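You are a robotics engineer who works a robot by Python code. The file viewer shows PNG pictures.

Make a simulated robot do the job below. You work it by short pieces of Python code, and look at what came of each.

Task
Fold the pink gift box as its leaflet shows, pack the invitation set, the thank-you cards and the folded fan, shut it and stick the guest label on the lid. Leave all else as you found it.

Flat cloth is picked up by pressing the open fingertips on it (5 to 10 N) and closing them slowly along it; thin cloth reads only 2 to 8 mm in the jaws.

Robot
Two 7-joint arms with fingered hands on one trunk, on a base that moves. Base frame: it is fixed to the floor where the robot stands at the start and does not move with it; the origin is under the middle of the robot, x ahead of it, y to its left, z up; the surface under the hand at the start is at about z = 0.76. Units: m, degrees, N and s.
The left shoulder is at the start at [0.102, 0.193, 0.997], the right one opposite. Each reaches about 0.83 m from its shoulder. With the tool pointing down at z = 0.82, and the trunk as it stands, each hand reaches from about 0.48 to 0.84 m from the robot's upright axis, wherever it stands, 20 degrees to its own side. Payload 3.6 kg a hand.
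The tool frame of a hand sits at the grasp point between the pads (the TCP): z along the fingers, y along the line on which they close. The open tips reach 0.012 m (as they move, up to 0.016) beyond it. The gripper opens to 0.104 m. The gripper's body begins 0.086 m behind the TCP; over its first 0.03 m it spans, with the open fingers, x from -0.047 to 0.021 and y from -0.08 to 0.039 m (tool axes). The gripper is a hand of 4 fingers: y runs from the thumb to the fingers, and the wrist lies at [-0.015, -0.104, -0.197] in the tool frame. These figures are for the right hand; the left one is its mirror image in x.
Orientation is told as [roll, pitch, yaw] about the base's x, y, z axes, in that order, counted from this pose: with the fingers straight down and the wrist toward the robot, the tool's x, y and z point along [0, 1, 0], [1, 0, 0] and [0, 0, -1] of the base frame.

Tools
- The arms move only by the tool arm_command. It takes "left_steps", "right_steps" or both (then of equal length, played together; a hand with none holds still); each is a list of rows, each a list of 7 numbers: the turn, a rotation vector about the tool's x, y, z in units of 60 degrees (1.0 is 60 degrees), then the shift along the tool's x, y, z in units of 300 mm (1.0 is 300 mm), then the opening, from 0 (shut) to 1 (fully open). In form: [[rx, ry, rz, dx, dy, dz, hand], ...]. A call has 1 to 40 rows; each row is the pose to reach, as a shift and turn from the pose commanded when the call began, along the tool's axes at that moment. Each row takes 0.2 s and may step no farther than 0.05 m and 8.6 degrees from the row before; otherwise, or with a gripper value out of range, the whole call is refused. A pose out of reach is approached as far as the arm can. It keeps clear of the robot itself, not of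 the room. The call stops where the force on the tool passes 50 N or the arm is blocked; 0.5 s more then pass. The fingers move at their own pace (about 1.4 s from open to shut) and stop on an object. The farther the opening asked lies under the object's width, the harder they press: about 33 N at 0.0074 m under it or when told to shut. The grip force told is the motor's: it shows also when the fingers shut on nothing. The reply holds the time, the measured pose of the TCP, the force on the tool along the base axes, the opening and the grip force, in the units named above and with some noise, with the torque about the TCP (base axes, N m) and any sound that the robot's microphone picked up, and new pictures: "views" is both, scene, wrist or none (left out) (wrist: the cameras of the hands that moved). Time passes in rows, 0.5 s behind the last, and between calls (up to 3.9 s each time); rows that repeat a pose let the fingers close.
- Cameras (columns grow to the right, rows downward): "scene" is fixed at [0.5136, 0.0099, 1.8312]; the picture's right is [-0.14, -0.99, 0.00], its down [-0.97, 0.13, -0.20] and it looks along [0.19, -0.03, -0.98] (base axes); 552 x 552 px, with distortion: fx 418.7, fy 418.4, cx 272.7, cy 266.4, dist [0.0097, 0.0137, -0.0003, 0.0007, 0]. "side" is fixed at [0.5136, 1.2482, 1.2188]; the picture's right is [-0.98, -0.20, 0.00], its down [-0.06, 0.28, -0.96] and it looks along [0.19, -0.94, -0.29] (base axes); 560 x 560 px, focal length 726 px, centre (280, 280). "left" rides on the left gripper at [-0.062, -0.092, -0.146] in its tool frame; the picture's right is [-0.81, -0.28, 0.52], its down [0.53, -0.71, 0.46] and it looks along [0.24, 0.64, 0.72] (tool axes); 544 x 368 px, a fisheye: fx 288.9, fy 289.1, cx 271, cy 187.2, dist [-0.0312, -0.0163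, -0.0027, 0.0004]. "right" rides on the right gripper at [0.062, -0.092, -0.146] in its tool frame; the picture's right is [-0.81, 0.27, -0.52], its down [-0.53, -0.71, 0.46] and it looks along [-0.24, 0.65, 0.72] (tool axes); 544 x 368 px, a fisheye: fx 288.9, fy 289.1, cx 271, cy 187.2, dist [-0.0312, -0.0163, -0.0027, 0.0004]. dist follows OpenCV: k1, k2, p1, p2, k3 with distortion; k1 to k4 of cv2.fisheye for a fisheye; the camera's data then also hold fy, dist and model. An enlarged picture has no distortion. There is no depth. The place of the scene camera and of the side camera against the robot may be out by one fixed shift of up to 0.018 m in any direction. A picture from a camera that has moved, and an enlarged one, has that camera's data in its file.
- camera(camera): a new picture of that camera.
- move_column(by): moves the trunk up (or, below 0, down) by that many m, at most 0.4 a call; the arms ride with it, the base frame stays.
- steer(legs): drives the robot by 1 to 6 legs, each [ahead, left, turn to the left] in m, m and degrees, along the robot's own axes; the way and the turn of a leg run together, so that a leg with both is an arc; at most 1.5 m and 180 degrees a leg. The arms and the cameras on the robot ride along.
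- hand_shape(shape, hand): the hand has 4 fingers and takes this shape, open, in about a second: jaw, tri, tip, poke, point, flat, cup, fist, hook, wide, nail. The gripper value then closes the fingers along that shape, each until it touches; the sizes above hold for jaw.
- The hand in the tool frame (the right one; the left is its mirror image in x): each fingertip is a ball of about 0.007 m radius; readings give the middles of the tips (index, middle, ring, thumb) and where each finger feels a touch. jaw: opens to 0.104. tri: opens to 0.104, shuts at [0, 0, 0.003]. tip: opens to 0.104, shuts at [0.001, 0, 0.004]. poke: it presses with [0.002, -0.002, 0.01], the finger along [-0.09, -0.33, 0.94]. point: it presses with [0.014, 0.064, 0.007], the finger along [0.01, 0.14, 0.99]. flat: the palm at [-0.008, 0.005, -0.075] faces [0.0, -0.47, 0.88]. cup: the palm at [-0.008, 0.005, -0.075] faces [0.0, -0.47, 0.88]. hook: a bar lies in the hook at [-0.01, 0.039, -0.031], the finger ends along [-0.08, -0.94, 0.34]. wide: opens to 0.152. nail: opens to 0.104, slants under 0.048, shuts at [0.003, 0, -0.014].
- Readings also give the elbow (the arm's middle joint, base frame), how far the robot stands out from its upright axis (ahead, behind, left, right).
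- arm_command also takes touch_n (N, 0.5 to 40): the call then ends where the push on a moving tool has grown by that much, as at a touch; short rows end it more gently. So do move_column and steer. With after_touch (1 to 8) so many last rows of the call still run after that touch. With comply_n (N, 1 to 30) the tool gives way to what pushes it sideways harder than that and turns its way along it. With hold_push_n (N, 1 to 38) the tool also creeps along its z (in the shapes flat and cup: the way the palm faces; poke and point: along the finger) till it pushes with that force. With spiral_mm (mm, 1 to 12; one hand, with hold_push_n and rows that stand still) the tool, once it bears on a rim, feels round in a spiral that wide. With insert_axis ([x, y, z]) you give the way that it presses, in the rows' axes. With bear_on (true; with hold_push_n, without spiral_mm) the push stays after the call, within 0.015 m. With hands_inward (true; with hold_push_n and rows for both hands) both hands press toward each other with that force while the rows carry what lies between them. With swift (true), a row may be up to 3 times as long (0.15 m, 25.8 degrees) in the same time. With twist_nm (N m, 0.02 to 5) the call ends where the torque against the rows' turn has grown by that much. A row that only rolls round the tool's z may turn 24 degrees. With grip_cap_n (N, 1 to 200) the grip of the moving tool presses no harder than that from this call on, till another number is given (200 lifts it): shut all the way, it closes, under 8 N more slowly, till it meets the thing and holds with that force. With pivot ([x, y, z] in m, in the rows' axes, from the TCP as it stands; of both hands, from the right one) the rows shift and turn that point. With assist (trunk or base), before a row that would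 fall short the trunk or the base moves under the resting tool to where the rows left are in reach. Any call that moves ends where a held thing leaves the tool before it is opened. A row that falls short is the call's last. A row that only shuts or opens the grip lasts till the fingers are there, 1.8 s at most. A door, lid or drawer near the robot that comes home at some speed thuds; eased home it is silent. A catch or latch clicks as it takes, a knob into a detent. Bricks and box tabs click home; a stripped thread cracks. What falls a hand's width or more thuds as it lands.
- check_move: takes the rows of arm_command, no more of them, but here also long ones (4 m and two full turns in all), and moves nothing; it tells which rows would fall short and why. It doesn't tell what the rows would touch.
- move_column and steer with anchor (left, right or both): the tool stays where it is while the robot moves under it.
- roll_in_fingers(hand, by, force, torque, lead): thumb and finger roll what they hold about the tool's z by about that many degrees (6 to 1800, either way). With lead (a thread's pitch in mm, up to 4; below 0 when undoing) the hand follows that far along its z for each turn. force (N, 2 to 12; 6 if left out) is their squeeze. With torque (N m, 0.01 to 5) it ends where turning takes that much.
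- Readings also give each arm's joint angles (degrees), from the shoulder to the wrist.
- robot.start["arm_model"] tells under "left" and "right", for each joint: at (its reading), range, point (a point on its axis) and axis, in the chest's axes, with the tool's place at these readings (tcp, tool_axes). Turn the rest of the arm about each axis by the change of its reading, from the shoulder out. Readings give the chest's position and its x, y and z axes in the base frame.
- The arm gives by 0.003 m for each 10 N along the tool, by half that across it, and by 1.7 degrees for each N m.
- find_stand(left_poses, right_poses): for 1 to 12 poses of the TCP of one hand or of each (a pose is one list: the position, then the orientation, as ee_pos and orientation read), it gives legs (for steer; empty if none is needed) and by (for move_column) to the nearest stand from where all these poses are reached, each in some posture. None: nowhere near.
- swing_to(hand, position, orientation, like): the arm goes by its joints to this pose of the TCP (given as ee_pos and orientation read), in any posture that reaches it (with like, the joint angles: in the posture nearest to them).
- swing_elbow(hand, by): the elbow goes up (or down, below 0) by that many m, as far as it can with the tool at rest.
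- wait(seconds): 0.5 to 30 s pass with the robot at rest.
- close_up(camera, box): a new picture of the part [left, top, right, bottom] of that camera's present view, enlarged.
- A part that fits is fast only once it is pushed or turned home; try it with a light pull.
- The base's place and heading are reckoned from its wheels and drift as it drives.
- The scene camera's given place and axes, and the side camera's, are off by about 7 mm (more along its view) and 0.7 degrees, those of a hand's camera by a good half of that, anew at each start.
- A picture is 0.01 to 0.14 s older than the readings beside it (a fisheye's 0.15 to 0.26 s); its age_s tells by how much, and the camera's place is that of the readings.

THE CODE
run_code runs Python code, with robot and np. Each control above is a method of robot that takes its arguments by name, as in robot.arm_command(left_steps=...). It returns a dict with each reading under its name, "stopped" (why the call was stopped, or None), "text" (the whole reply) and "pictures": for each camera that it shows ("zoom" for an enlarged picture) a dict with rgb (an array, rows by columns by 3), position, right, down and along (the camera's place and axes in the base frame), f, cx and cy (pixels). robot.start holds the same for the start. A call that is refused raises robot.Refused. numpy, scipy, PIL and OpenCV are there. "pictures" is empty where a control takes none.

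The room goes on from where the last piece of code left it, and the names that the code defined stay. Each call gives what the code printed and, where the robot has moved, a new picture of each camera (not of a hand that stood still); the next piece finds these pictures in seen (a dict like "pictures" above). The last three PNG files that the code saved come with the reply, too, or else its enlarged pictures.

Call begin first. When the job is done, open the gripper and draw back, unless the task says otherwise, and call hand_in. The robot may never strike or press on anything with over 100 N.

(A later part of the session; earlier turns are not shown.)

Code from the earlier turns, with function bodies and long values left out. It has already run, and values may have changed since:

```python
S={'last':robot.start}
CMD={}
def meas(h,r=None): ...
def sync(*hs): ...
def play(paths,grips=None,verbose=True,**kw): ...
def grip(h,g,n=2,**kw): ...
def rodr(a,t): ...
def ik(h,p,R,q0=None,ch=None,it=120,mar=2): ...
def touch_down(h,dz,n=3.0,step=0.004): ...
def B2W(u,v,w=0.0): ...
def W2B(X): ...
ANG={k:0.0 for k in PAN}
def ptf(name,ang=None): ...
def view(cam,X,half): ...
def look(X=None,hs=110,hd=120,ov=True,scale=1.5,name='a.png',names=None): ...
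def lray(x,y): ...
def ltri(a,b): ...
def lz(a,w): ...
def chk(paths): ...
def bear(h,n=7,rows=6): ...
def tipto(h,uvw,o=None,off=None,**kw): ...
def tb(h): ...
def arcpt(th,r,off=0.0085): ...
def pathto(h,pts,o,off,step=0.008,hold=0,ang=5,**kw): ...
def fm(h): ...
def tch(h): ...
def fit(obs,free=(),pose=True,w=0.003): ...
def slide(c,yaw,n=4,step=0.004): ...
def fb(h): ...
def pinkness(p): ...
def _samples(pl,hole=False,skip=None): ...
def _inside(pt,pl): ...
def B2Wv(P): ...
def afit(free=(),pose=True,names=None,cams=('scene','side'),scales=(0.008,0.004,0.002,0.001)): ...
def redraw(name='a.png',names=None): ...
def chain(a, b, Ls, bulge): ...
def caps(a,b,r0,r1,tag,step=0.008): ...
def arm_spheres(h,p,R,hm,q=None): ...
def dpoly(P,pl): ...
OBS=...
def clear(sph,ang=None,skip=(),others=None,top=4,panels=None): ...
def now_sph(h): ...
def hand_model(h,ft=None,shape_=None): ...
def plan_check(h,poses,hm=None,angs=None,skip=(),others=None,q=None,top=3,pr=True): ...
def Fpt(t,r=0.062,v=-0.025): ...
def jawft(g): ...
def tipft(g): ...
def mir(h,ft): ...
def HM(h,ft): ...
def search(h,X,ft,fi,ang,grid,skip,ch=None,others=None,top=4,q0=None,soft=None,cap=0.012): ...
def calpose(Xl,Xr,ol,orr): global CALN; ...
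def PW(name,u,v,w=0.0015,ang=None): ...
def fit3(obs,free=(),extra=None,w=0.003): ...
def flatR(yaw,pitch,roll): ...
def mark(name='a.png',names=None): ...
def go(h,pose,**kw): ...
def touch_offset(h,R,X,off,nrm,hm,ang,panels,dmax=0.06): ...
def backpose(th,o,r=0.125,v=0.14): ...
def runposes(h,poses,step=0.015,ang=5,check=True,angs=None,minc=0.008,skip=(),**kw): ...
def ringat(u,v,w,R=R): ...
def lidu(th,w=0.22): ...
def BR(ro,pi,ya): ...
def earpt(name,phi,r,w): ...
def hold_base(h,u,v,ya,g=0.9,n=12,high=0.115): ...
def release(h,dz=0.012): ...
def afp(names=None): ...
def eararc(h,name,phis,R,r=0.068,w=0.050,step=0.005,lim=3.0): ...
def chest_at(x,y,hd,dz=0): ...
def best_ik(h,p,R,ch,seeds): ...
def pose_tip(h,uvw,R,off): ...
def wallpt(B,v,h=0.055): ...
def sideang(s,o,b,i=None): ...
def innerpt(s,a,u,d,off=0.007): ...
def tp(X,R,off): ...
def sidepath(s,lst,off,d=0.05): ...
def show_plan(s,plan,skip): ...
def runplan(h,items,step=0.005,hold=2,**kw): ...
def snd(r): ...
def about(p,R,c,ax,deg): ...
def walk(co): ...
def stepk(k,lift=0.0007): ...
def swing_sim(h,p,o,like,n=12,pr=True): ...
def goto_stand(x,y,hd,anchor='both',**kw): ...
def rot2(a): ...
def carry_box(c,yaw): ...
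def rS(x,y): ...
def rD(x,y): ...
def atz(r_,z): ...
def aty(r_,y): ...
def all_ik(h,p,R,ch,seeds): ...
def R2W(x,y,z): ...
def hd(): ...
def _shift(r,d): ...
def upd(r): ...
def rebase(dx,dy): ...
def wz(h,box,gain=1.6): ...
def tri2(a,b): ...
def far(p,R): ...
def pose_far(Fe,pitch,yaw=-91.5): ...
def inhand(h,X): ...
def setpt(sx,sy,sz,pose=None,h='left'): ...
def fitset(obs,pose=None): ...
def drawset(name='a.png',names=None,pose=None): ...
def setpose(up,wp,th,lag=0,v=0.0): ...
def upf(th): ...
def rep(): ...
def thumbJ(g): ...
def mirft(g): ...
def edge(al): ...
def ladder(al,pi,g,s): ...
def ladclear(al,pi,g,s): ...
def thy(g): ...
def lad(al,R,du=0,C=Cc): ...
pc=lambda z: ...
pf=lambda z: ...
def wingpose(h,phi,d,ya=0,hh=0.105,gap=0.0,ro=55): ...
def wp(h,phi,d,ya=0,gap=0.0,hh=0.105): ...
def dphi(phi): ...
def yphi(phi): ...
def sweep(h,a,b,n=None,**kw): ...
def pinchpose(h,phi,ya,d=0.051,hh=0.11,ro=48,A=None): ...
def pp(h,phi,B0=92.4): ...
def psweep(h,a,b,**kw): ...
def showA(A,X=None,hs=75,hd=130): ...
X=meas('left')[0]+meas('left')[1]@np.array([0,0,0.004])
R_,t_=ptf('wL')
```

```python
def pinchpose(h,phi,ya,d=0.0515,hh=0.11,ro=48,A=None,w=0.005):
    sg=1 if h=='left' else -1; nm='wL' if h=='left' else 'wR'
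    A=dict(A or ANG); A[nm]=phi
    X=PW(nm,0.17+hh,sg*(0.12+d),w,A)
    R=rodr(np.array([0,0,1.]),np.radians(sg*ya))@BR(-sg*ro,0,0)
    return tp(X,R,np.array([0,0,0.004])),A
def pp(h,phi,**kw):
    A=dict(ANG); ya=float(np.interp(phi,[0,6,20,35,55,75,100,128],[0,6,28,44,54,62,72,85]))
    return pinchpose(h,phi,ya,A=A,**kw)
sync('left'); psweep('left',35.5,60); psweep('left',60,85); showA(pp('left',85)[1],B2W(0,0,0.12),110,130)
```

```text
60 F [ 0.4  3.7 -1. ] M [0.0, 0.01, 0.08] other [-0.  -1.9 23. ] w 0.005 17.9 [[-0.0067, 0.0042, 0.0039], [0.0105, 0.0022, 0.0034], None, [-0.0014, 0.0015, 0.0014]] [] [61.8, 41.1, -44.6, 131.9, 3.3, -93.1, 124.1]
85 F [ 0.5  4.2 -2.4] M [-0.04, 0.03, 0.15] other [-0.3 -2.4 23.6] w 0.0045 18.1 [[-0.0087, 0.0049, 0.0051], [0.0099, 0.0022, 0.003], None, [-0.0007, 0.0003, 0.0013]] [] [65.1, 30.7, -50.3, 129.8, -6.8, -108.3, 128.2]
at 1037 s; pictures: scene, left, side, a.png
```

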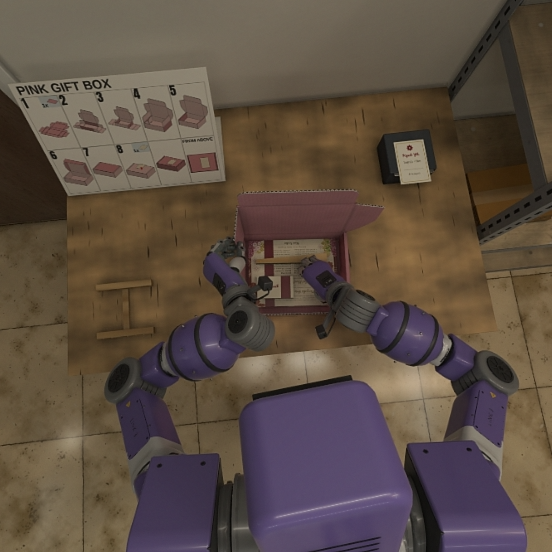

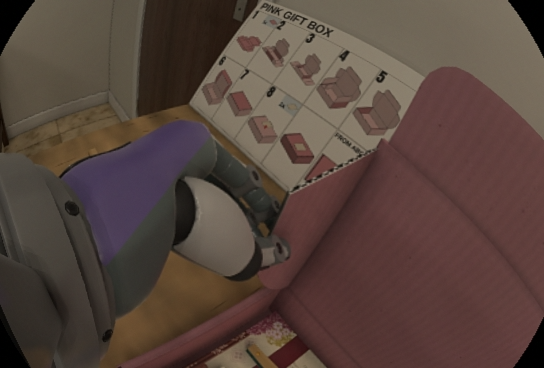

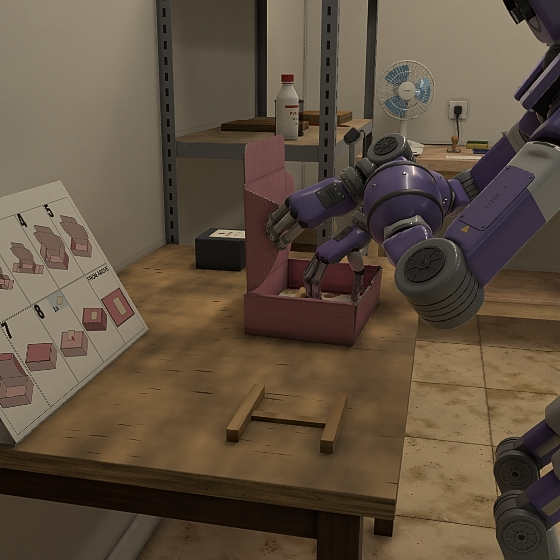

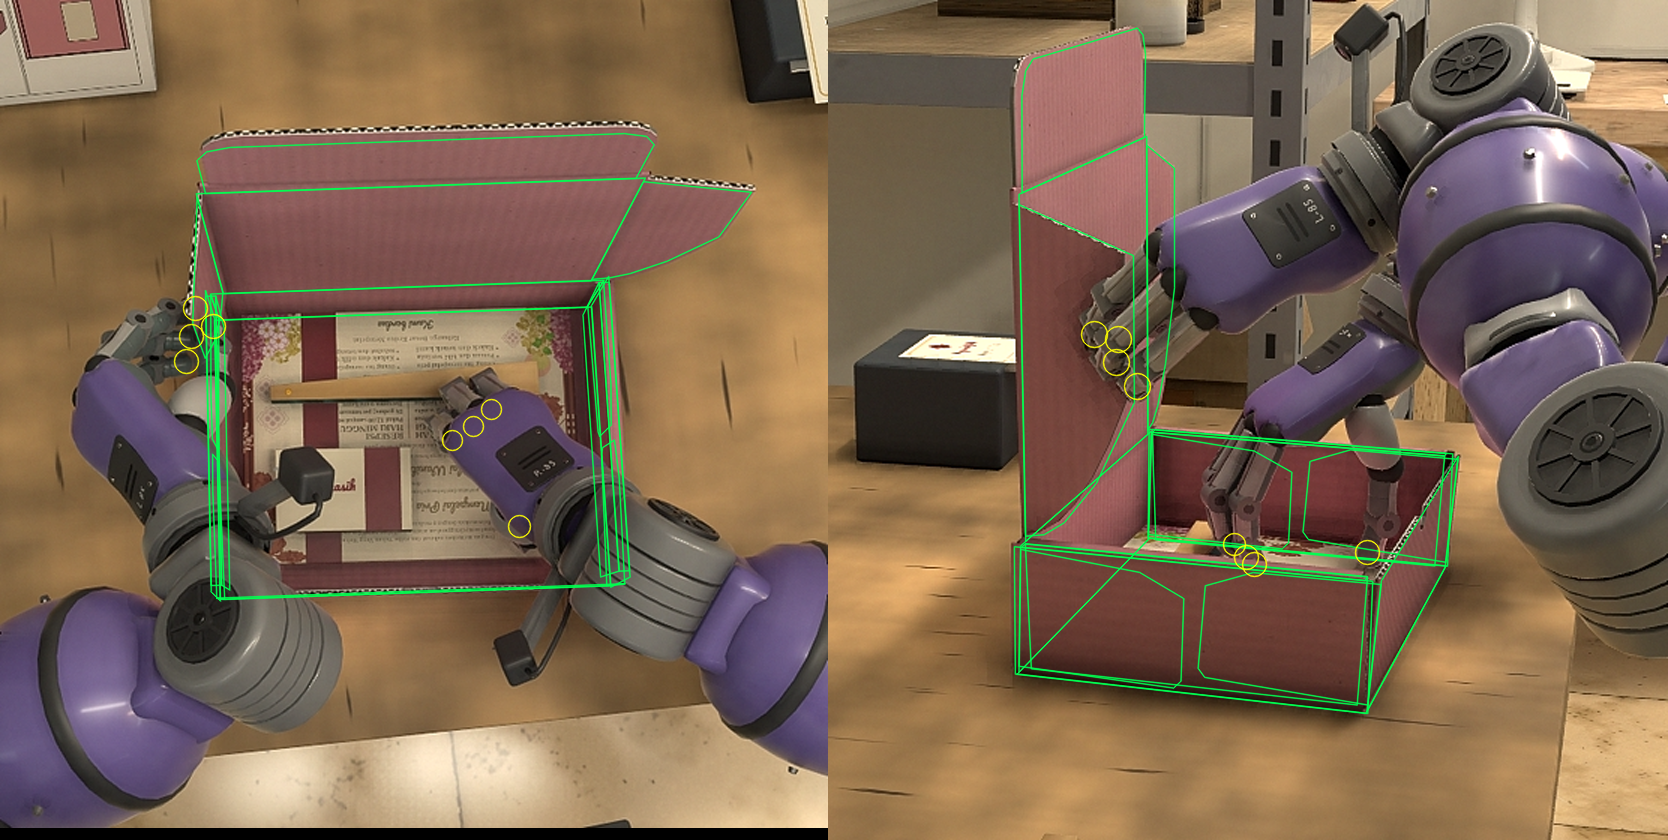

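```python
oth=now_sph('right'); hm=hand_model('left')
for ro_end,ya_end in ((48,85),(35,90),(25,95),(60,90)):
    items=[pinchpose('left',phi,np.interp(phi,[85,128],[66,ya_end]),ro=np.interp(phi,[85,128],[48,ro_end])) for phi in (95,106,117,128)]
    print(ro_end,ya_end)
    plan_check('left',[i[0] for i in items],hm=hm,angs=[i[1] for i in items],skip=(('index2','wL'),('middle2','wL'),('ring2','wL'),('thumb2','wL')),others=oth)
    chk({'left':[i[0] for i in items]})
```

```text
48 85
0 ik0.0002 [  66.   26.  -52.  127.  -12. -113.  129.] [(-0.0018, 'thumb1', 'wL'), (0.0345, 'index2', 'lid'), (0.0726, 'index1', 'tuck')]
1 ik0.0000 [  54.    9.  -40.  124.  -32. -110.  112.] [(-0.0032, 'thumb1', 'wL'), (0.0327, 'index2', 'lid'), (0.0702, 'index1', 'tuck')]
2 ik0.0000 [  56.    5.  -41.  119.  -37. -113.  114.] [(-0.0044, 'thumb1', 'wL'), (0.0292, 'index2', 'lid'), (0.0582, 'fore', 'other')]
3 ik0.0000 [  56.   -1.  -39.  114.  -44. -113.  114.] [(-0.0055, 'thumb1', 'wL'), (0.024, 'index2', 'lid'), (0.0358, 'fore', 'other')]
every row is in reach
left fingertips at the last pose, as now bent (base frame): [[0.761, 0.038, 0.952], [0.746, 0.039, 0.939], [0.734, 0.04, 0.929], [0.753, 0.025, 0.949]]
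35 90
0 ik0.0000 [  57.   15.  -40.  126.  -23. -112.  112.] [(-0.0016, 'thumb1', 'wL'), (0.0344, 'index2', 'lid'), (0.0718, 'index1', 'tuck')]
1 ik0.0000 [  53.   -1.  -33.  120.  -40. -112.  100.] [(-0.0026, 'thumb1', 'wL'), (0.0324, 'index2', 'lid'), (0.0633, 'fore', 'other')]
2 ik0.0000 [  54.  -10.  -30.  113.  -49. -113.   97.] [(-0.0036, 'thumb1', 'wL'), (0.0287, 'index2', 'lid'), (0.0358, 'fore', 'other')]
3 ik0.0000 [  56.  -18.  -26.  105.  -58. -113.   96.] [(-0.0044, 'thumb1', 'wL'), (0.0154, 'fore', 'other'), (0.0235, 'index2', 'lid')]
every row is in reach
left fingertips at the last pose, as now bent (base frame): [[0.761, 0.039, 0.951], [0.744, 0.038, 0.942], [0.73, 0.039, 0.934], [0.754, 0.025, 0.949]]
25 95
0 ik0.0000 [  52.    4.  -32.  124.  -33. -109.   99.] [(-0.0013, 'thumb1', 'wL'), (0.0343, 'index2', 'lid'), (0.0713, 'index1', 'tuck')]
1 ik0.0000 [  53.   -8.  -28.  116.  -46. -113.   92.] [(-0.0018, 'thumb1', 'wL'), (0.0322, 'index2', 'lid'), (0.0489, 'fore', 'other')]
2 ik0.0000 [  56.  -20.  -22.  107.  -59. -113.   88.] [(-0.0018, 'thumb1', 'wL'), (0.0207, 'fore', 'other'), (0.0286, 'index2', 'lid')]
3 ik0.0273 [  59.  -21.  -20.   99.  -60. -113.   93.] [(-0.0016, 'thumb1', 'wL'), (0.0126, 'fore', 'other'), (0.0216, 'cam', 'tuck')]
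left hand would fall short: row 4 (row 4: joint 2, 6 at its end (1 is at the shoulder); short by 0.004 m and 5.0 degrees; another posture of the arm reaches the last pose; with assist the robot looks for a place from which the rows are in reach)
left fingertips at the last pose, as now bent (base frame): [[0.761, 0.039, 0.95], [0.743, 0.037, 0.943], [0.728, 0.036, 0.938], [0.755, 0.025, 0.949]]
60 90
0 ik0.0000 [  65.   27.  -54.  127.  -14. -112.  132.] [(-0.0015, 'thumb1', 'wL'), (0.035, 'index2', 'lid'), (0.0735, 'index1', 'tuck')]
1 ik0.0000 [  60.   17.  -50.  124.  -28. -113.  128.] [(-0.0024, 'thumb1', 'wL'), (0.0337, 'index2', 'lid'), (0.0701, 'wrist', 'other')]
2 ik0.0000 [  58.   11.  -50.  118.  -38. -113.  129.] [(-0.0031, 'thumb1', 'wL'), (0.0308, 'index2', 'lid'), (0.0473, 'fore', 'other')]
3 ik0.0000 [  57.    5.  -50.  112.  -47. -113.  132.] [(-0.0034, 'thumb1', 'wL'), (0.0196, 'fore', 'other'), (0.0263, 'index2', 'lid')]
every row is in reach
left fingertips at the last pose, as now bent (base frame): [[0.759, 0.039, 0.953], [0.747, 0.038, 0.938], [0.737, 0.038, 0.925], [0.753, 0.025, 0.949]]
at 1037 s; pictures: scene, side
```

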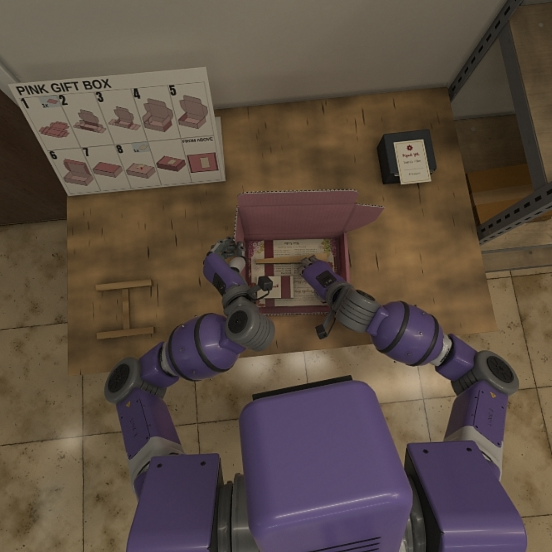

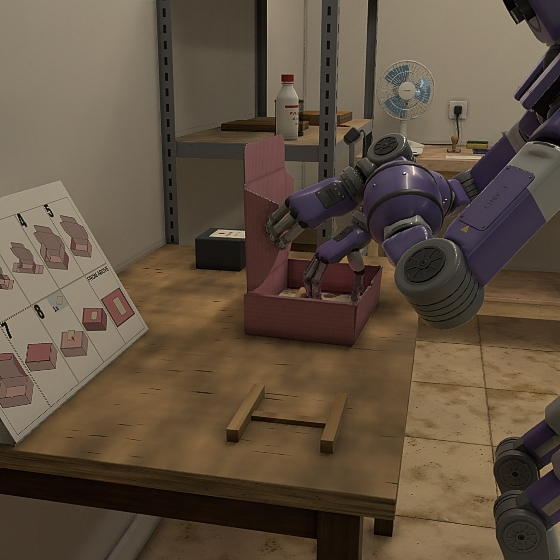

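```python
def pp(h,phi,**kw):
    A=dict(ANG); ya=float(np.interp(phi,[0,6,20,35,55,75,85,105,128,140],[0,6,28,44,54,62,66,74,83,85]))
    return pinchpose(h,phi,ya,A=A,**kw)
psweep('left',85,105); showA(pp('left',105)[1],B2W(0,0,0.12),110,130)
```

```text
105 F [ 1.   4.6 -1.7] M [0.02, -0.01, 0.11] other [-0.  -2.5 23.5] w 0.0052 18.0 [[-0.0066, 0.0059, 0.0047], [0.01, 0.0023, 0.0044], None, [0.0012, 0.0002, -0.0004]] [] [62.7, 18.6, -48.3, 124.4, -19.8, -115.2, 123.7]
at 1039 s; pictures: scene, left, side, a.png
```

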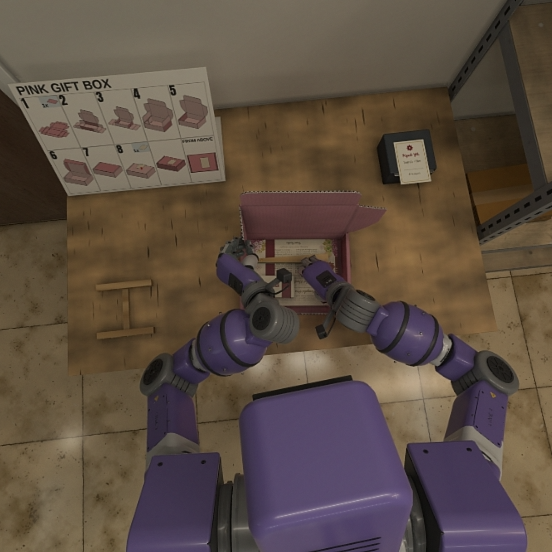

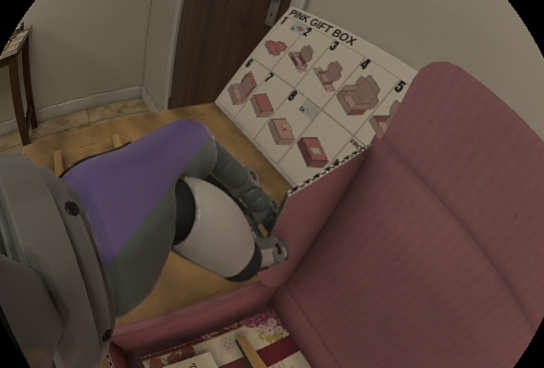

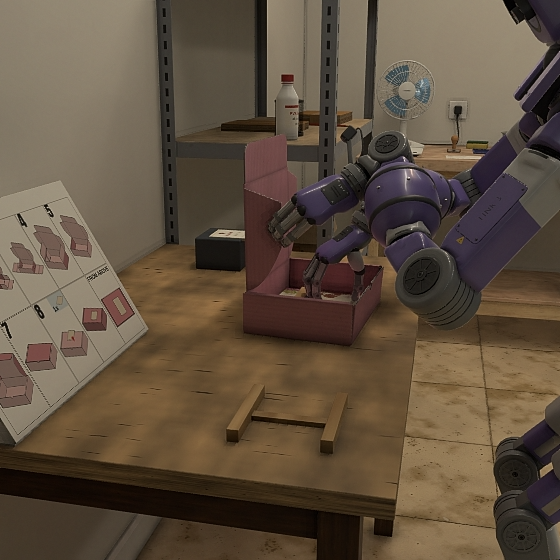

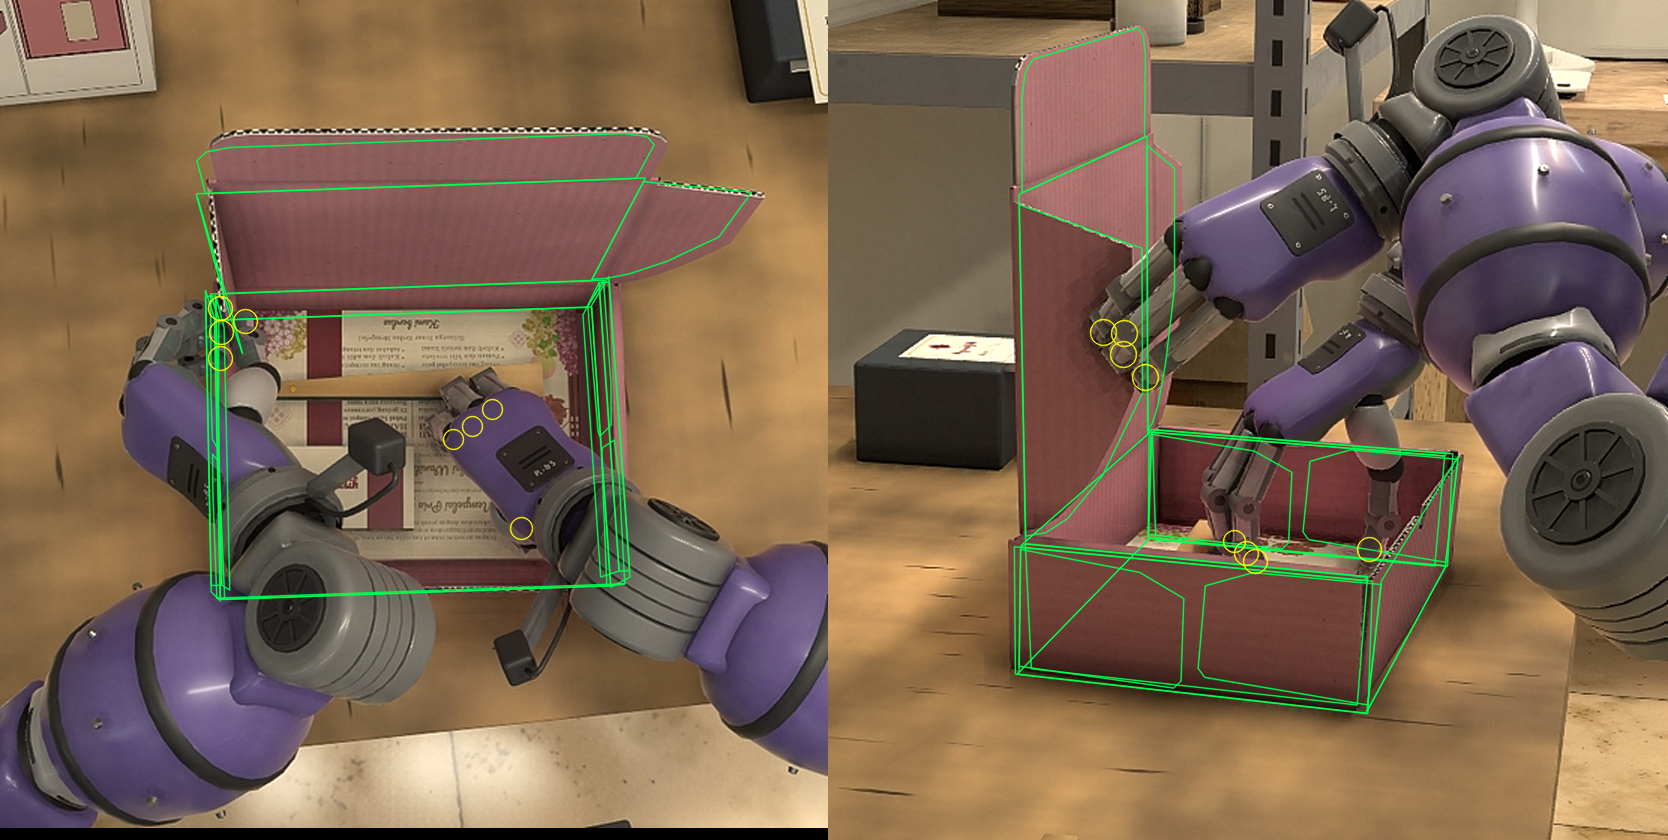

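```python
sync('left'); psweep('left',105,80); psweep('left',80,66)
r=grip('left',0.35,3,verbose=False)
p,R=CMD['left']; r=runposes('left',[(p-R[:,2]*0.035,R)],step=0.008,check=False)
r=runposes('left',[(B2W(0.02,0.26,0.22),BR(-48,0,0))],step=0.015,check=False,g=0.5,grip_cap_n=200)
release('right'); r=runposes('right',[(B2W(-0.03,-0.055,0.10),CMD['right'][1])],step=0.01,check=False)
look(B2W(0.0,0.0,0.12),hs=110,hd=130); mark(names=[])
```

```text
80 F [ 1.8  1.1 -2.2] M [-0.02, -0.03, 0.05] other [ 0.  -2.4 23.1] w 0.0056 18.0 [[-0.0057, 0.0053, 0.0041], [0.0103, 0.0026, 0.0028], None, [0.0002, 0.0005, 0.0012]] [] [58.4, 27.7, -43.1, 130.6, -10.8, -104.3, 119.8]
66 F [ 1.1  0.3 -1.6] M [-0.03, 0.01, 0.05] other [ 0.3 -2.1 23.1] w 0.0056 17.9 [[-0.0061, 0.0047, 0.0033], [0.0119, 0.0038, 0.0028], None, [-0.0002, 0.0014, 0.0015]] [] [56.2, 33.1, -38.8, 131.9, -3.5, -96.7, 117.3]
at 1053 s; pictures: scene, right, left, side, a.png
```

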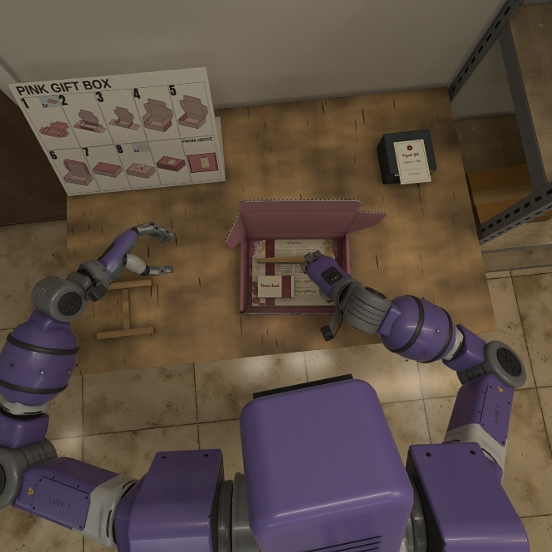

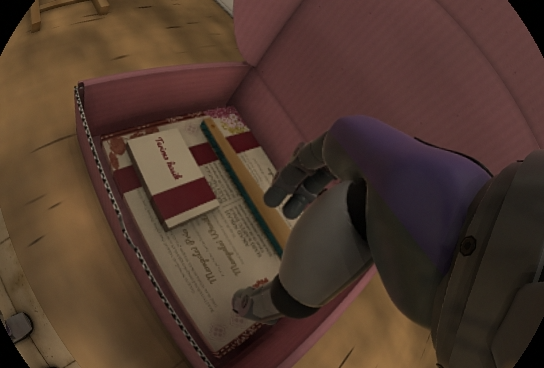

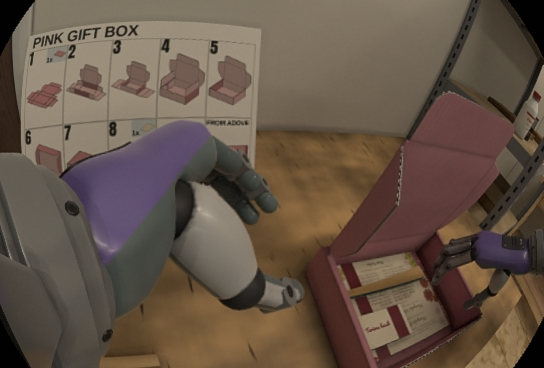

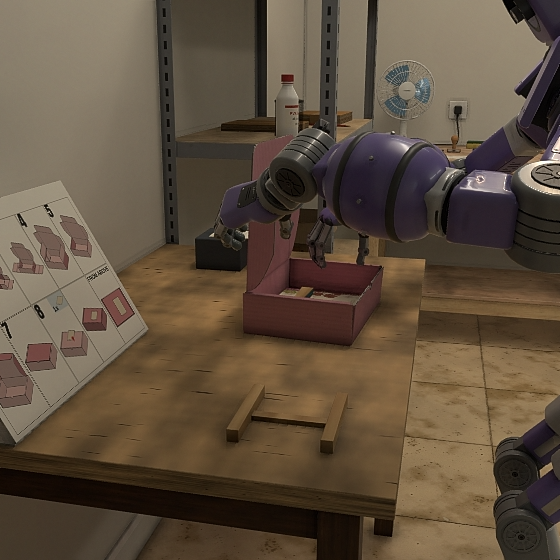

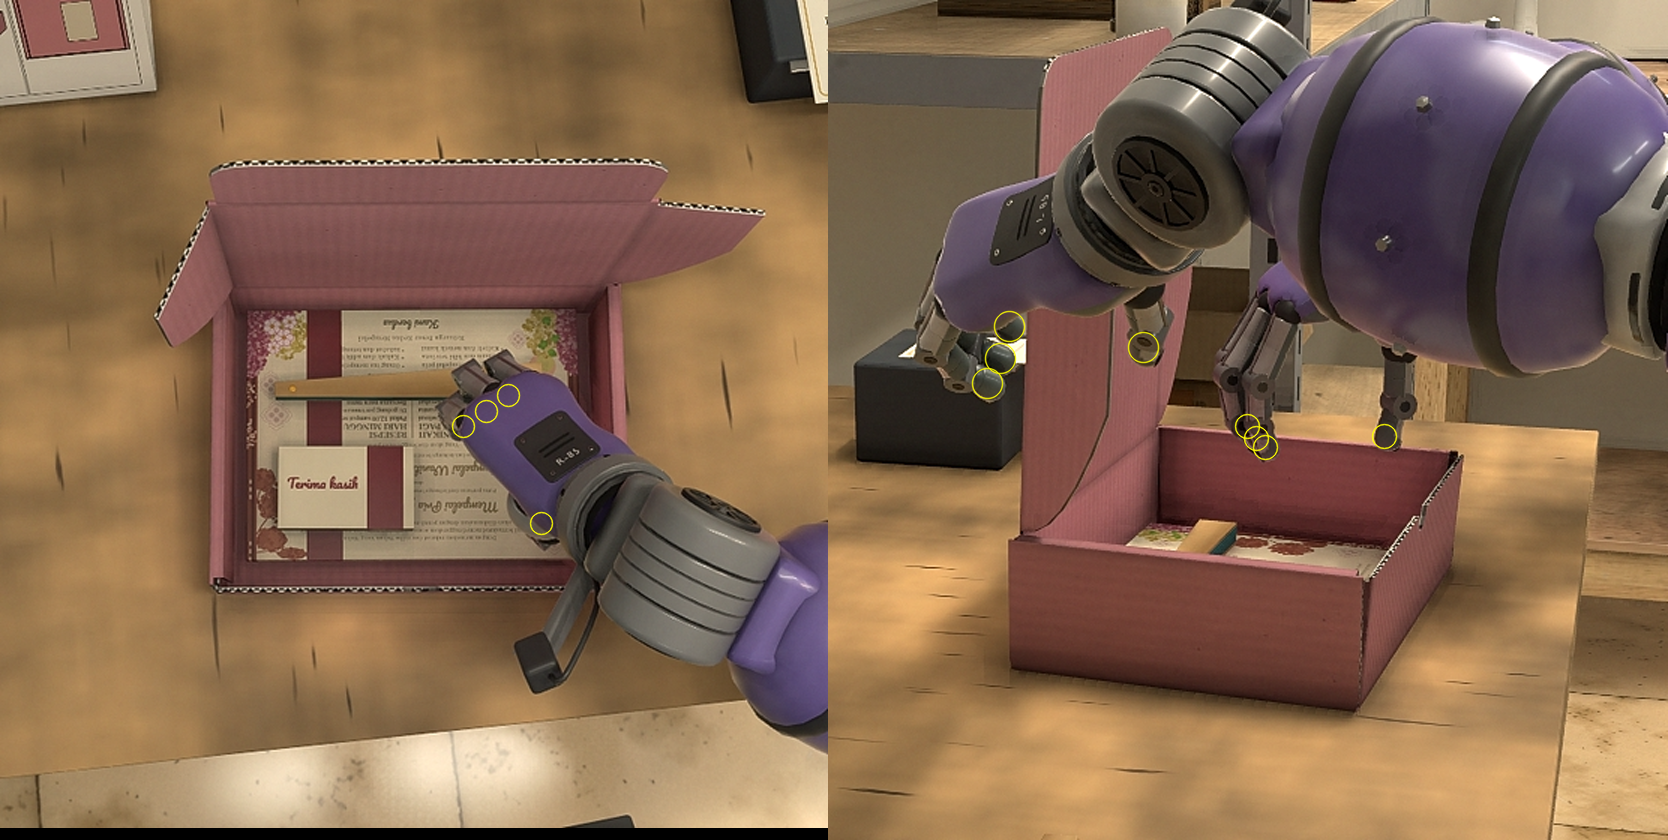

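```python
ANG['wL']=65
fit([('wL',0.331,0.184,(156,320)),('wL',0.253,0.184,(171,346)),('wR',0.331,-0.184,(765,213)),('lid',0.3595,0.12,(208,203)),('lid',0.3595,-0.12,(659,202)),('F',-0.17,0.1283,(216,590)),('base',0.097,0.133,(1011,667)),('base',-0.097,0.133,(1357,710)),('B',0.17,0.12,(231,288)),('B',0.17,-0.1283,(614,285)),('tuck',0.427,0.097,(1053,58)),('tuck',0.427,-0.097,(1163,29))],free=('B','lid','wL','wR'),w=0.0015)
redraw()
for a in ((248,311),(566,310),(247,561)): lz(a,0.0157)
def sqpose(h,phi,d=0.045,f=None,ro=55,hh=0.105,psi=None,A=None):
    """thumb ball on the wing's outer face, index ball behind the lid; returns pose,g,A"""
    sg=1 if h=='left' else -1; nm='wL' if h=='left' else 'wR'
    A=dict(A or ANG); A[nm]=phi
    T=PW(nm,0.17+hh,sg*(0.12+d),-0.007,A)
    if f is None: f=float(np.interp(phi,[60,90,130],[-0.015,0.012,0.042]))
    F=PW('lid',0.17+hh,sg*(0.12-f),-0.0075,A)
    dv=W2B(F)-W2B(T); L=np.hypot(dv[0],dv[1]); ya=np.degrees(np.arctan2(dv[1],dv[0]))*sg
    g=(np.sqrt(L**2-0.004**2)/2-0.0075)/0.052
    R=rodr(np.array([0,0,1.]),np.radians(sg*(ya+np.degrees(0.004/L))))@BR(-sg*ro,0,0)
    return tp(T,R,np.array([0,-(0.0075+0.052*g),0.003])),g,A,ya
for phi in (55,65,80,90,105,120,130):
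    P_,g,A,ya=sqpose('left',phi); hm=hand_model('left',mirft(g),'jaw'); q,e=ik('left',*P_,np.array(S['last']['left_joint angles']),it=80)
    print(phi,round(g,2),round(ya),q.round(0),clear(arm_spheres('left',*P_,hm,q),A,top=4))
```

```text
BOX {'c': array([ 0.6893, -0.058 ]), 'yaw': -7.068720428639909} {'B': 91.9, 'lid': 0.1, 'wL': 61.7, 'wR': -0.8} res mm [0.9 0.7 0.3 0.1 1.1 0.5 1.5 1.3 1.  0.3 0.4 1. ]
W [0.797  0.043  0.7749] box [0.0945 0.1135 0.0157]
W [ 0.7694 -0.1741  0.7749] box [ 0.0938 -0.1053  0.0157]
W [0.626  0.0638 0.7749] box [-0.0778  0.1131  0.0157]
55 0.28 -23 [ 72.  41. -32.  78. 103. -65.   7.] [(0.0008, 'thumb2', 'wL'), (0.0096, 'index2', 'lid'), (0.0716, 'index1', 'tuck'), (0.078, 'ring2', 'oL')]
65 0.32 -19 [ 70.  43. -31.  83. 101. -60.  13.] [(0.0008, 'thumb2', 'wL'), (0.0059, 'index2', 'lid'), (0.07, 'index1', 'tuck'), (0.0766, 'ring2', 'oL')]
80 0.39 -20 [ 70.  42. -32.  84. 101. -61.  13.] [(0.0008, 'index2', 'lid'), (0.0008, 'thumb2', 'wL'), (0.0638, 'index0', 'tuck'), (0.0743, 'ring2', 'oL')]
90 0.41 -21 [ 70.  41. -33.  84. 100. -61.  13.] [(0.0008, 'index2', 'lid'), (0.0008, 'thumb2', 'wL'), (0.0591, 'index0', 'tuck'), (0.074, 'ring2', 'oL')]
105 0.41 -20 [ 70.  41. -34.  86.  98. -59.  16.] [(0.0007, 'thumb2', 'wL'), (0.0008, 'index2', 'lid'), (0.0529, 'palm', 'tuck'), (0.0746, 'ring2', 'B')]
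120 0.39 -20 [ 71.  40. -34.  86.  97. -58.  17.] [(0.0006, 'thumb2', 'wL'), (0.0008, 'index2', 'lid'), (0.0439, 'palm', 'tuck'), (0.0747, 'ring2', 'B')]
130 0.36 -22 [ 72.  38. -35.  85.  97. -59.  16.] [(0.0004, 'thumb2', 'wL'), (0.0008, 'index2', 'lid'), (0.0385, 'palm', 'tuck'), (0.0749, 'ring2', 'B')]
at 1053 s; pictures: a.png
```

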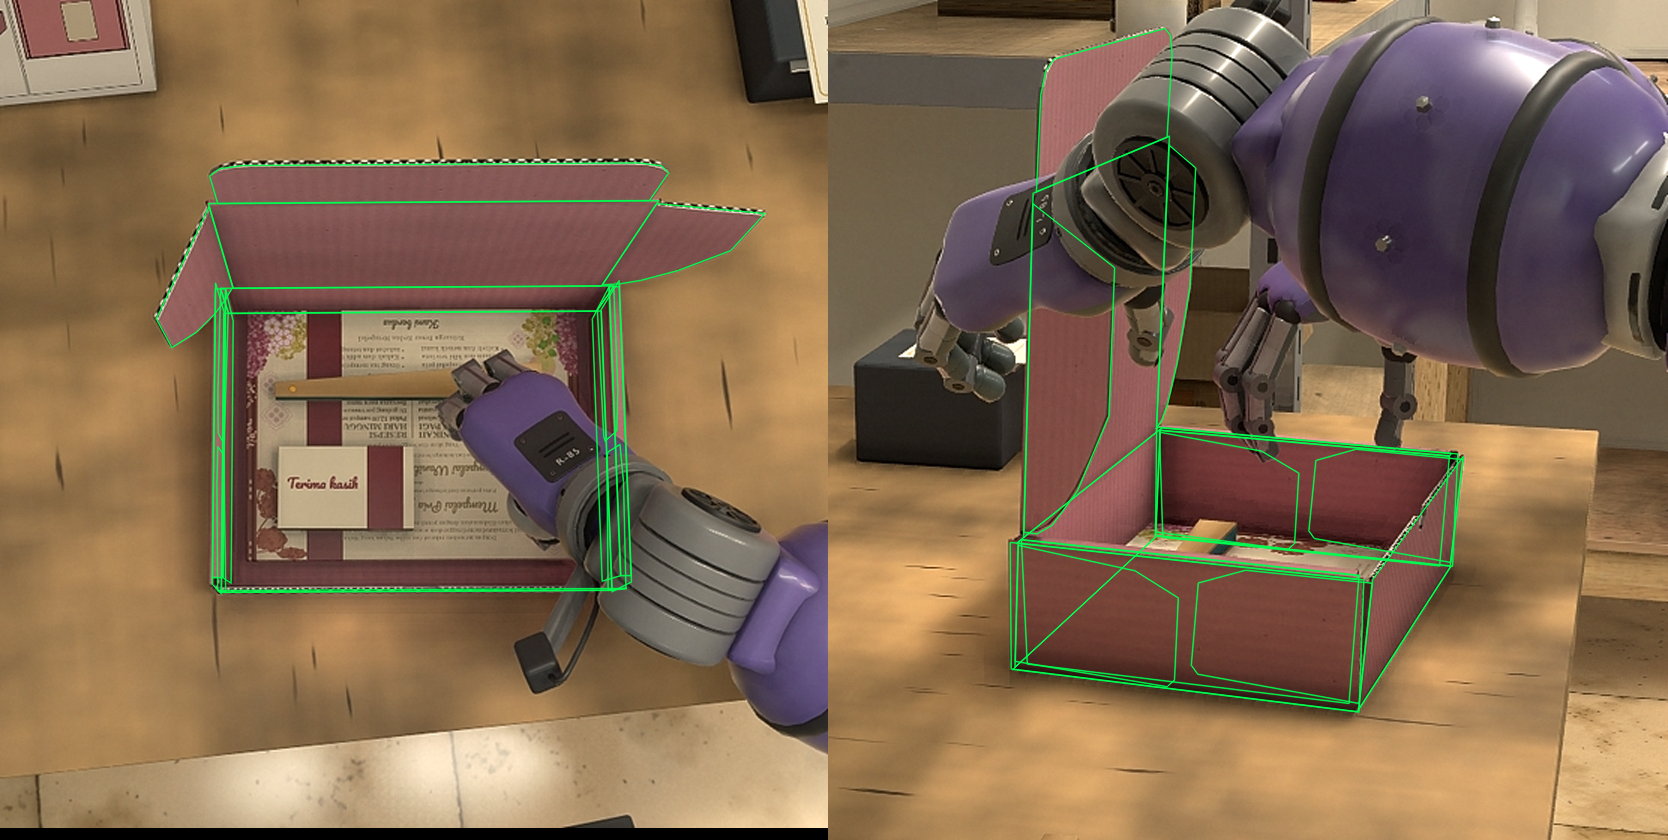

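```python
for a in ((277,381),(277,394),(450,371),(450,394)): lz(a,0.0305)
for k in ('fan','cards','set'): OBS.pop(k,None)
R=BR(0,0,3)
r=runposes('right',[(B2W(0.032,-0.035,0.10),R)],step=0.012,g=0.55,hold=1,minc=0.002)
r=runposes('right',[(B2W(0.032,-0.035,0.036),R)],step=0.01,hold=1,minc=-0.002); print(tb('right'),fb('right'))
touch_down('right',0.012,3,step=0.002); bear('right',22,7); print(tb('right'),fb('right'))
GS=0.42; PS=-20
def sq(h,phi,gap=0.0,hh=0.105,ro=55,A=None,back=0.0075):
    sg=1 if h=='left' else -1; nm='wL' if h=='left' else 'wR'
    A=dict(A or ANG); A[nm]=phi
    R=rodr(np.array([0,0,1.]),np.radians(sg*PS))@BR(-sg*ro,0,0); y=0.0075+0.052*GS
    def pose(d): return tp(PW(nm,0.17+hh,sg*(0.12+d),-0.007-gap,A),R,np.array([0,-y-0.0005,0.003]))
    Rl,tl=ptf('lid',A)
    def fw(d): p,_=pose(d); return (Rl.T@(W2B(p+R@np.array([-sg*0.006,y,0.004]))-tl))[2]
    ds=np.linspace(0.03,0.052,45); ok=[d for d in ds if fw(d)<=-back]; d=max(ok)
    return pose(d),A,d,fw(d)
for phi in (55,62,80,90,105,120,130):
    P_,A,d,fw=sq('left',phi); hm=hand_model('left',mirft(GS),'jaw'); q,e=ik('left',*P_,np.array(S['last']['left_joint angles']),it=80)
    print(phi,round(d,4),round(fw,4),q.round(0),clear(arm_spheres('left',*P_,hm,q),A,skip=(('thumb2','wL'),),others=now_sph('right'),top=4))
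```

```text
W [0.7421 0.0289 0.7897] box [0.0418 0.0927 0.0305]
W [0.7333 0.03   0.7897] box [0.0328 0.0927 0.0305]
W [ 0.7339 -0.0875  0.7897] box [ 0.048  -0.0237  0.0305]
W [ 0.7183 -0.0852  0.7897] box [ 0.0321 -0.0234  0.0305]
right min clearance (-0.0044, 'middle0', 'lid', 5, 6)
Traceback (most recent call last):
  File "code209", line 4, in <module>
    r=runposes('right',[(B2W(0.032,-0.035,0.10),R)],step=0.012,g=0.55,hold=1,minc=0.002)
  File "code63", line 15, in runposes
    if worst[0]<minc: raise RuntimeError('too close')
                      ^^^^^^^^^^^^^^^^^^^^^^^^^^^^^^^
RuntimeError: too close
at 1053 s; pictures: none, as the robot has not moved
```

```python
R=BR(0,0,3)
r=runposes('right',[(B2W(0.02,-0.035,0.10),R)],step=0.012,g=0.55,hold=1,minc=0.002)
r=runposes('right',[(B2W(0.026,-0.035,0.06),R),(B2W(0.026,-0.035,0.036),R)],step=0.01,hold=1,minc=-0.003); print(tb('right'),fb('right'))
touch_down('right',0.012,3,step=0.002); bear('right',22,7); print(tb('right'),fb('right'))
GS=0.42; PS=-20
def sq(h,phi,gap=0.0,hh=0.105,ro=55,A=None,back=0.0075):
    sg=1 if h=='left' else -1; nm='wL' if h=='left' else 'wR'
    A=dict(A or ANG); A[nm]=phi
    R=rodr(np.array([0,0,1.]),np.radians(sg*PS))@BR(-sg*ro,0,0); y=0.0075+0.052*GS
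    def pose(d): return tp(PW(nm,0.17+hh,sg*(0.12+d),-0.007-gap,A),R,np.array([0,-y-0.0005,0.003]))
    Rl,tl=ptf('lid',A)
    def fw(d): p,_=pose(d); return (Rl.T@(W2B(p+R@np.array([-sg*0.006,y,0.004]))-tl))[2]
    ds=np.linspace(0.03,0.052,45); ok=[d for d in ds if fw(d)<=-back]; d=max(ok)
    return pose(d),A,d,fw(d)
for phi in (55,62,80,90,105,120,130):
    P_,A,d,fw=sq('left',phi); hm=hand_model('left',mirft(GS),'jaw'); q,e=ik('left',*P_,np.array(S['last']['left_joint angles']),it=80)
    print(phi,round(d,4),round(fw,4),q.round(0),clear(arm_spheres('left',*P_,hm,q),A,skip=(('thumb2','wL'),),others=now_sph('right'),top=4))
look(B2W(0.0,0.0,0.12),hs=110,hd=130); mark()
```

```text
right min clearance (0.0076, 'middle0', 'lid', 5, 6)
right min clearance (0.0041, 'middle0', 'lid', 3, 7)
[[ 0.0622 -0.028   0.0328]
 [ 0.0643 -0.0441  0.0328]
 [ 0.0648 -0.0609  0.0363]
 [-0.0087 -0.037   0.0331]] [ 0.1  0.1 -0.3]
right p [ 0.7138 -0.0958  0.7867] o [-0.1, -0.4, -4.0] F [-2.4, -2.6, 22.5] M [0.04, 0.43, 0.1] w 0.0579 gf 0.1 q [65.9, 24.4, -57.7, 106.4, 12.7, -85.1, 58.6]
   >> right_touch: [[0.01, 0.0379, 0.0121], [-0.0074, 0.0348, 0.0117], -, [0.0025, -0.0418, 0.0111]]
   >> right joints allow a turn about the tool's z of: [80.0, -200.0]
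[[ 0.0647 -0.0267  0.0234]
 [ 0.0648 -0.0432  0.0235]
 [ 0.0665 -0.0602  0.0276]
 [-0.0085 -0.0365  0.024 ]] [-1.3 -2.1 18.8]
55 0.052 -0.0151 [ 74.  40. -32.  75. 104. -68.   5.] [(0.0095, 'thumb1', 'wL'), (0.013, 'index2', 'lid'), (0.0736, 'index1', 'tuck'), (0.0785, 'ring2', 'oL')]
62 0.052 -0.0108 [ 73.  40. -32.  77. 104. -67.   6.] [(0.0067, 'index2', 'lid'), (0.0067, 'index2', 'wL'), (0.07, 'index1', 'tuck'), (0.0764, 'ring2', 'oL')]
80 0.047 -0.008 [ 72.  40. -33.  79. 103. -65.   8.] [(0.0013, 'index2', 'lid'), (0.0035, 'index2', 'wL'), (0.0619, 'index0', 'tuck'), (0.0742, 'ring2', 'oL')]
90 0.045 -0.0078 [ 72.  39. -33.  80. 102. -64.   9.] [(0.0011, 'index2', 'lid'), (0.0053, 'middle2', 'wL'), (0.0581, 'index0', 'tuck'), (0.0743, 'ring2', 'oL')]
105 0.0445 -0.0076 [ 72.  38. -34.  81. 101. -63.  11.] [(0.0009, 'index2', 'lid'), (0.0096, 'ring2', 'wL'), (0.0507, 'palm', 'tuck'), (0.0748, 'ring2', 'B')]
120 0.047 -0.0078 [ 73.  38. -35.  82.  99. -62.  13.] [(0.0011, 'index2', 'lid'), (0.0142, 'thumb1', 'wL'), (0.0411, 'palm', 'tuck'), (0.0749, 'ring2', 'B')]
130 0.0515 -0.0079 [ 73.  37. -35.  83.  98. -61.  14.] [(0.0012, 'index2', 'lid'), (0.0131, 'thumb1', 'wL'), (0.0327, 'palm', 'tuck'), (0.0749, 'ring2', 'B')]
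at 1060 s; pictures: scene, right, side, a.png
```

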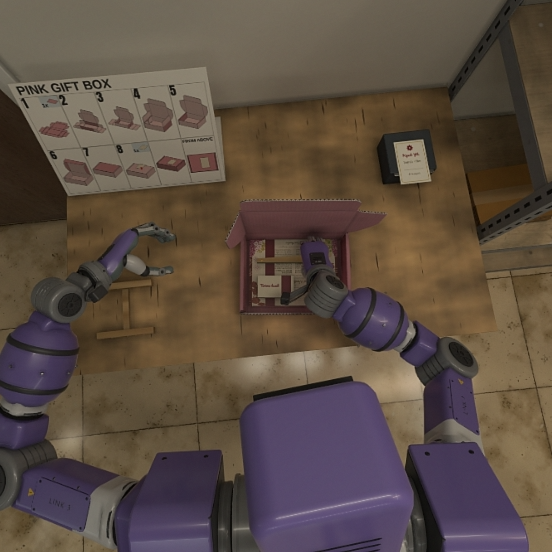

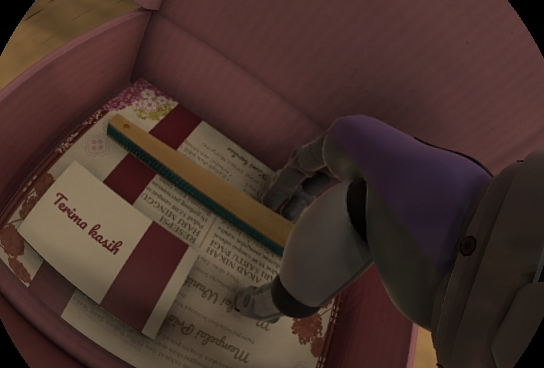

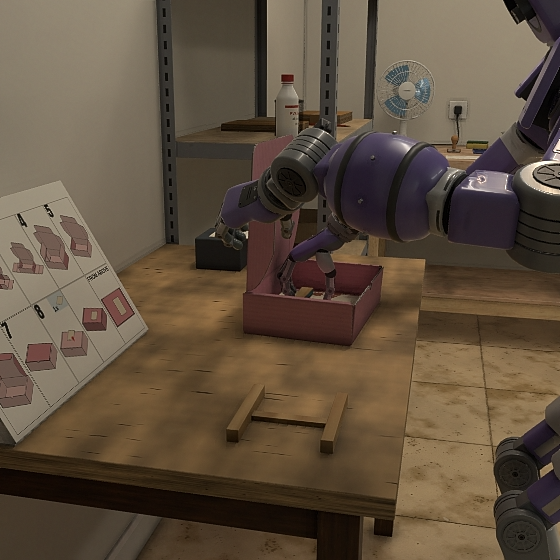

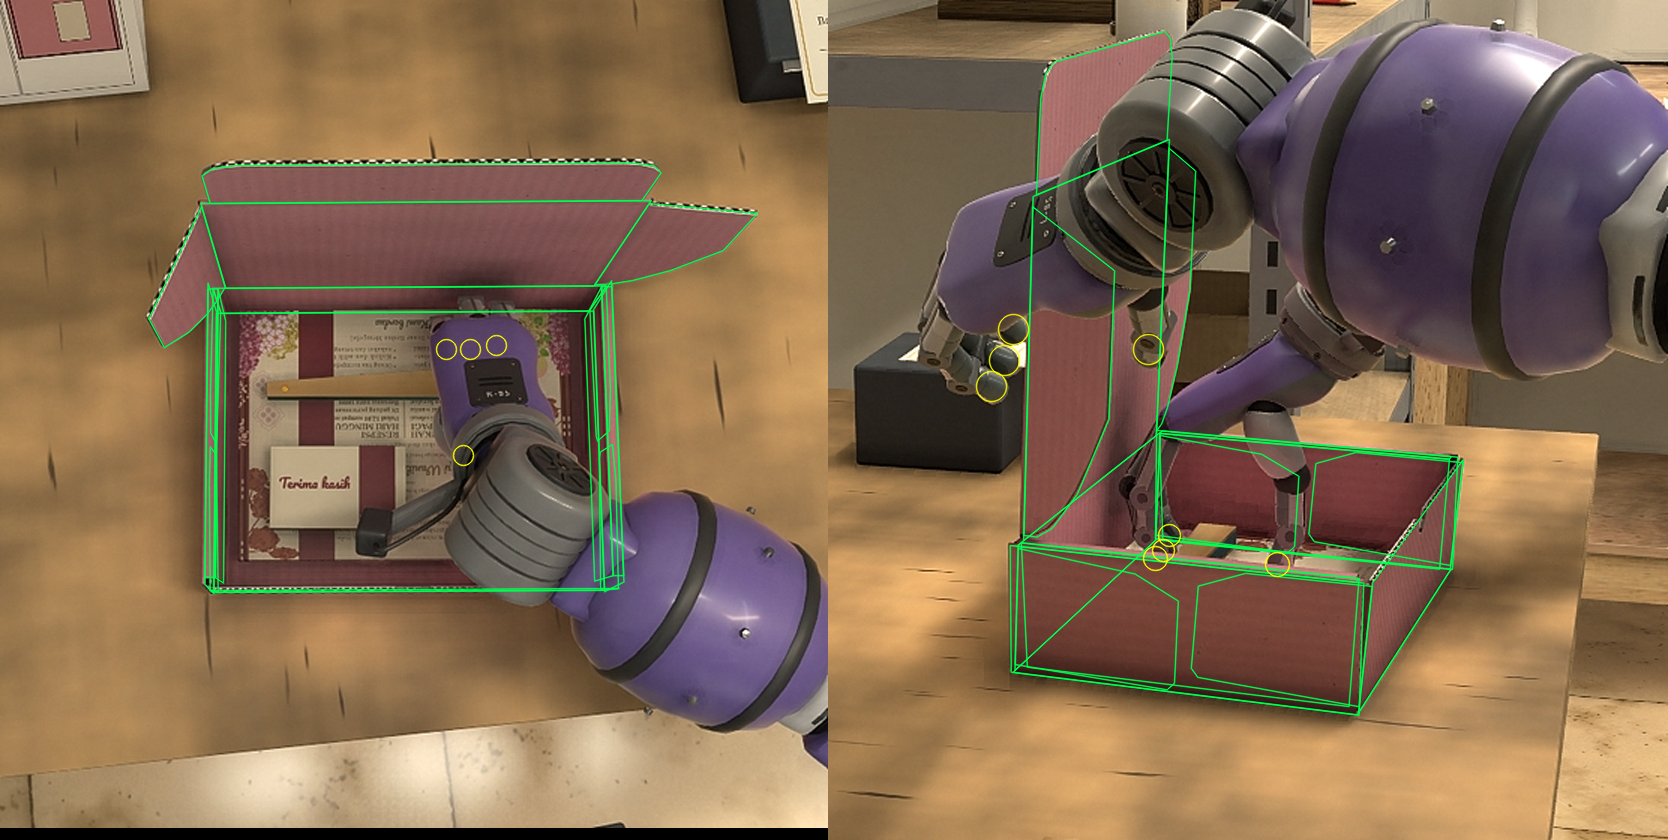

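```python
A0=dict(ANG); A0['B']=90.5
P0=sq('left',55,A=A0)[0]; ev=B2W(0,1,0)-B2W(0,0,0)
r=runposes('left',[(P0[0]+0.04*ev,P0[1])],step=0.015,g=GS,hold=1)
r=runposes('left',[P0],step=0.008,hold=1,minc=0.002)
def sqsweep(h,a,b,A,**kw):
    n=max(2,int(abs(b-a)/3)); P=[sq(h,x,A=A,**kw)[0] for x in np.linspace(a,b,n+1)[1:]]
    r=runposes(h,P,step=0.004,ang=3,hold=3,check=False); o='right' if h=='left' else 'left'
    print(b,'F',fb(h),'other',fb(o),'w',r[h+'_grip_width'],tch(h),snd(r)); return r
sqsweep('left',55,90,A0); sqsweep('left',90,112,A0)
showA(sq('left',112,A=A0)[1],B2W(0,0,0.12),110,130)
```

```text
left min clearance (0.0431, 'thumb2', 'wL', 7, 8)
left min clearance (0.009, 'thumb2', 'wL', 4, 5)
90 F [-0.   1.7 -0.7] other [-2.8 -2.6 21.7] w 0.042 [None, None, None, [-0.0042, -0.032, 0.0113]] []
112 F [ 0.8  2.9 -0. ] other [-2.5 -2.6 22.2] w 0.0432 [None, None, None, [-0.0029, -0.0263, 0.0063]] []
at 1069 s; pictures: scene, left, side, a.png
```

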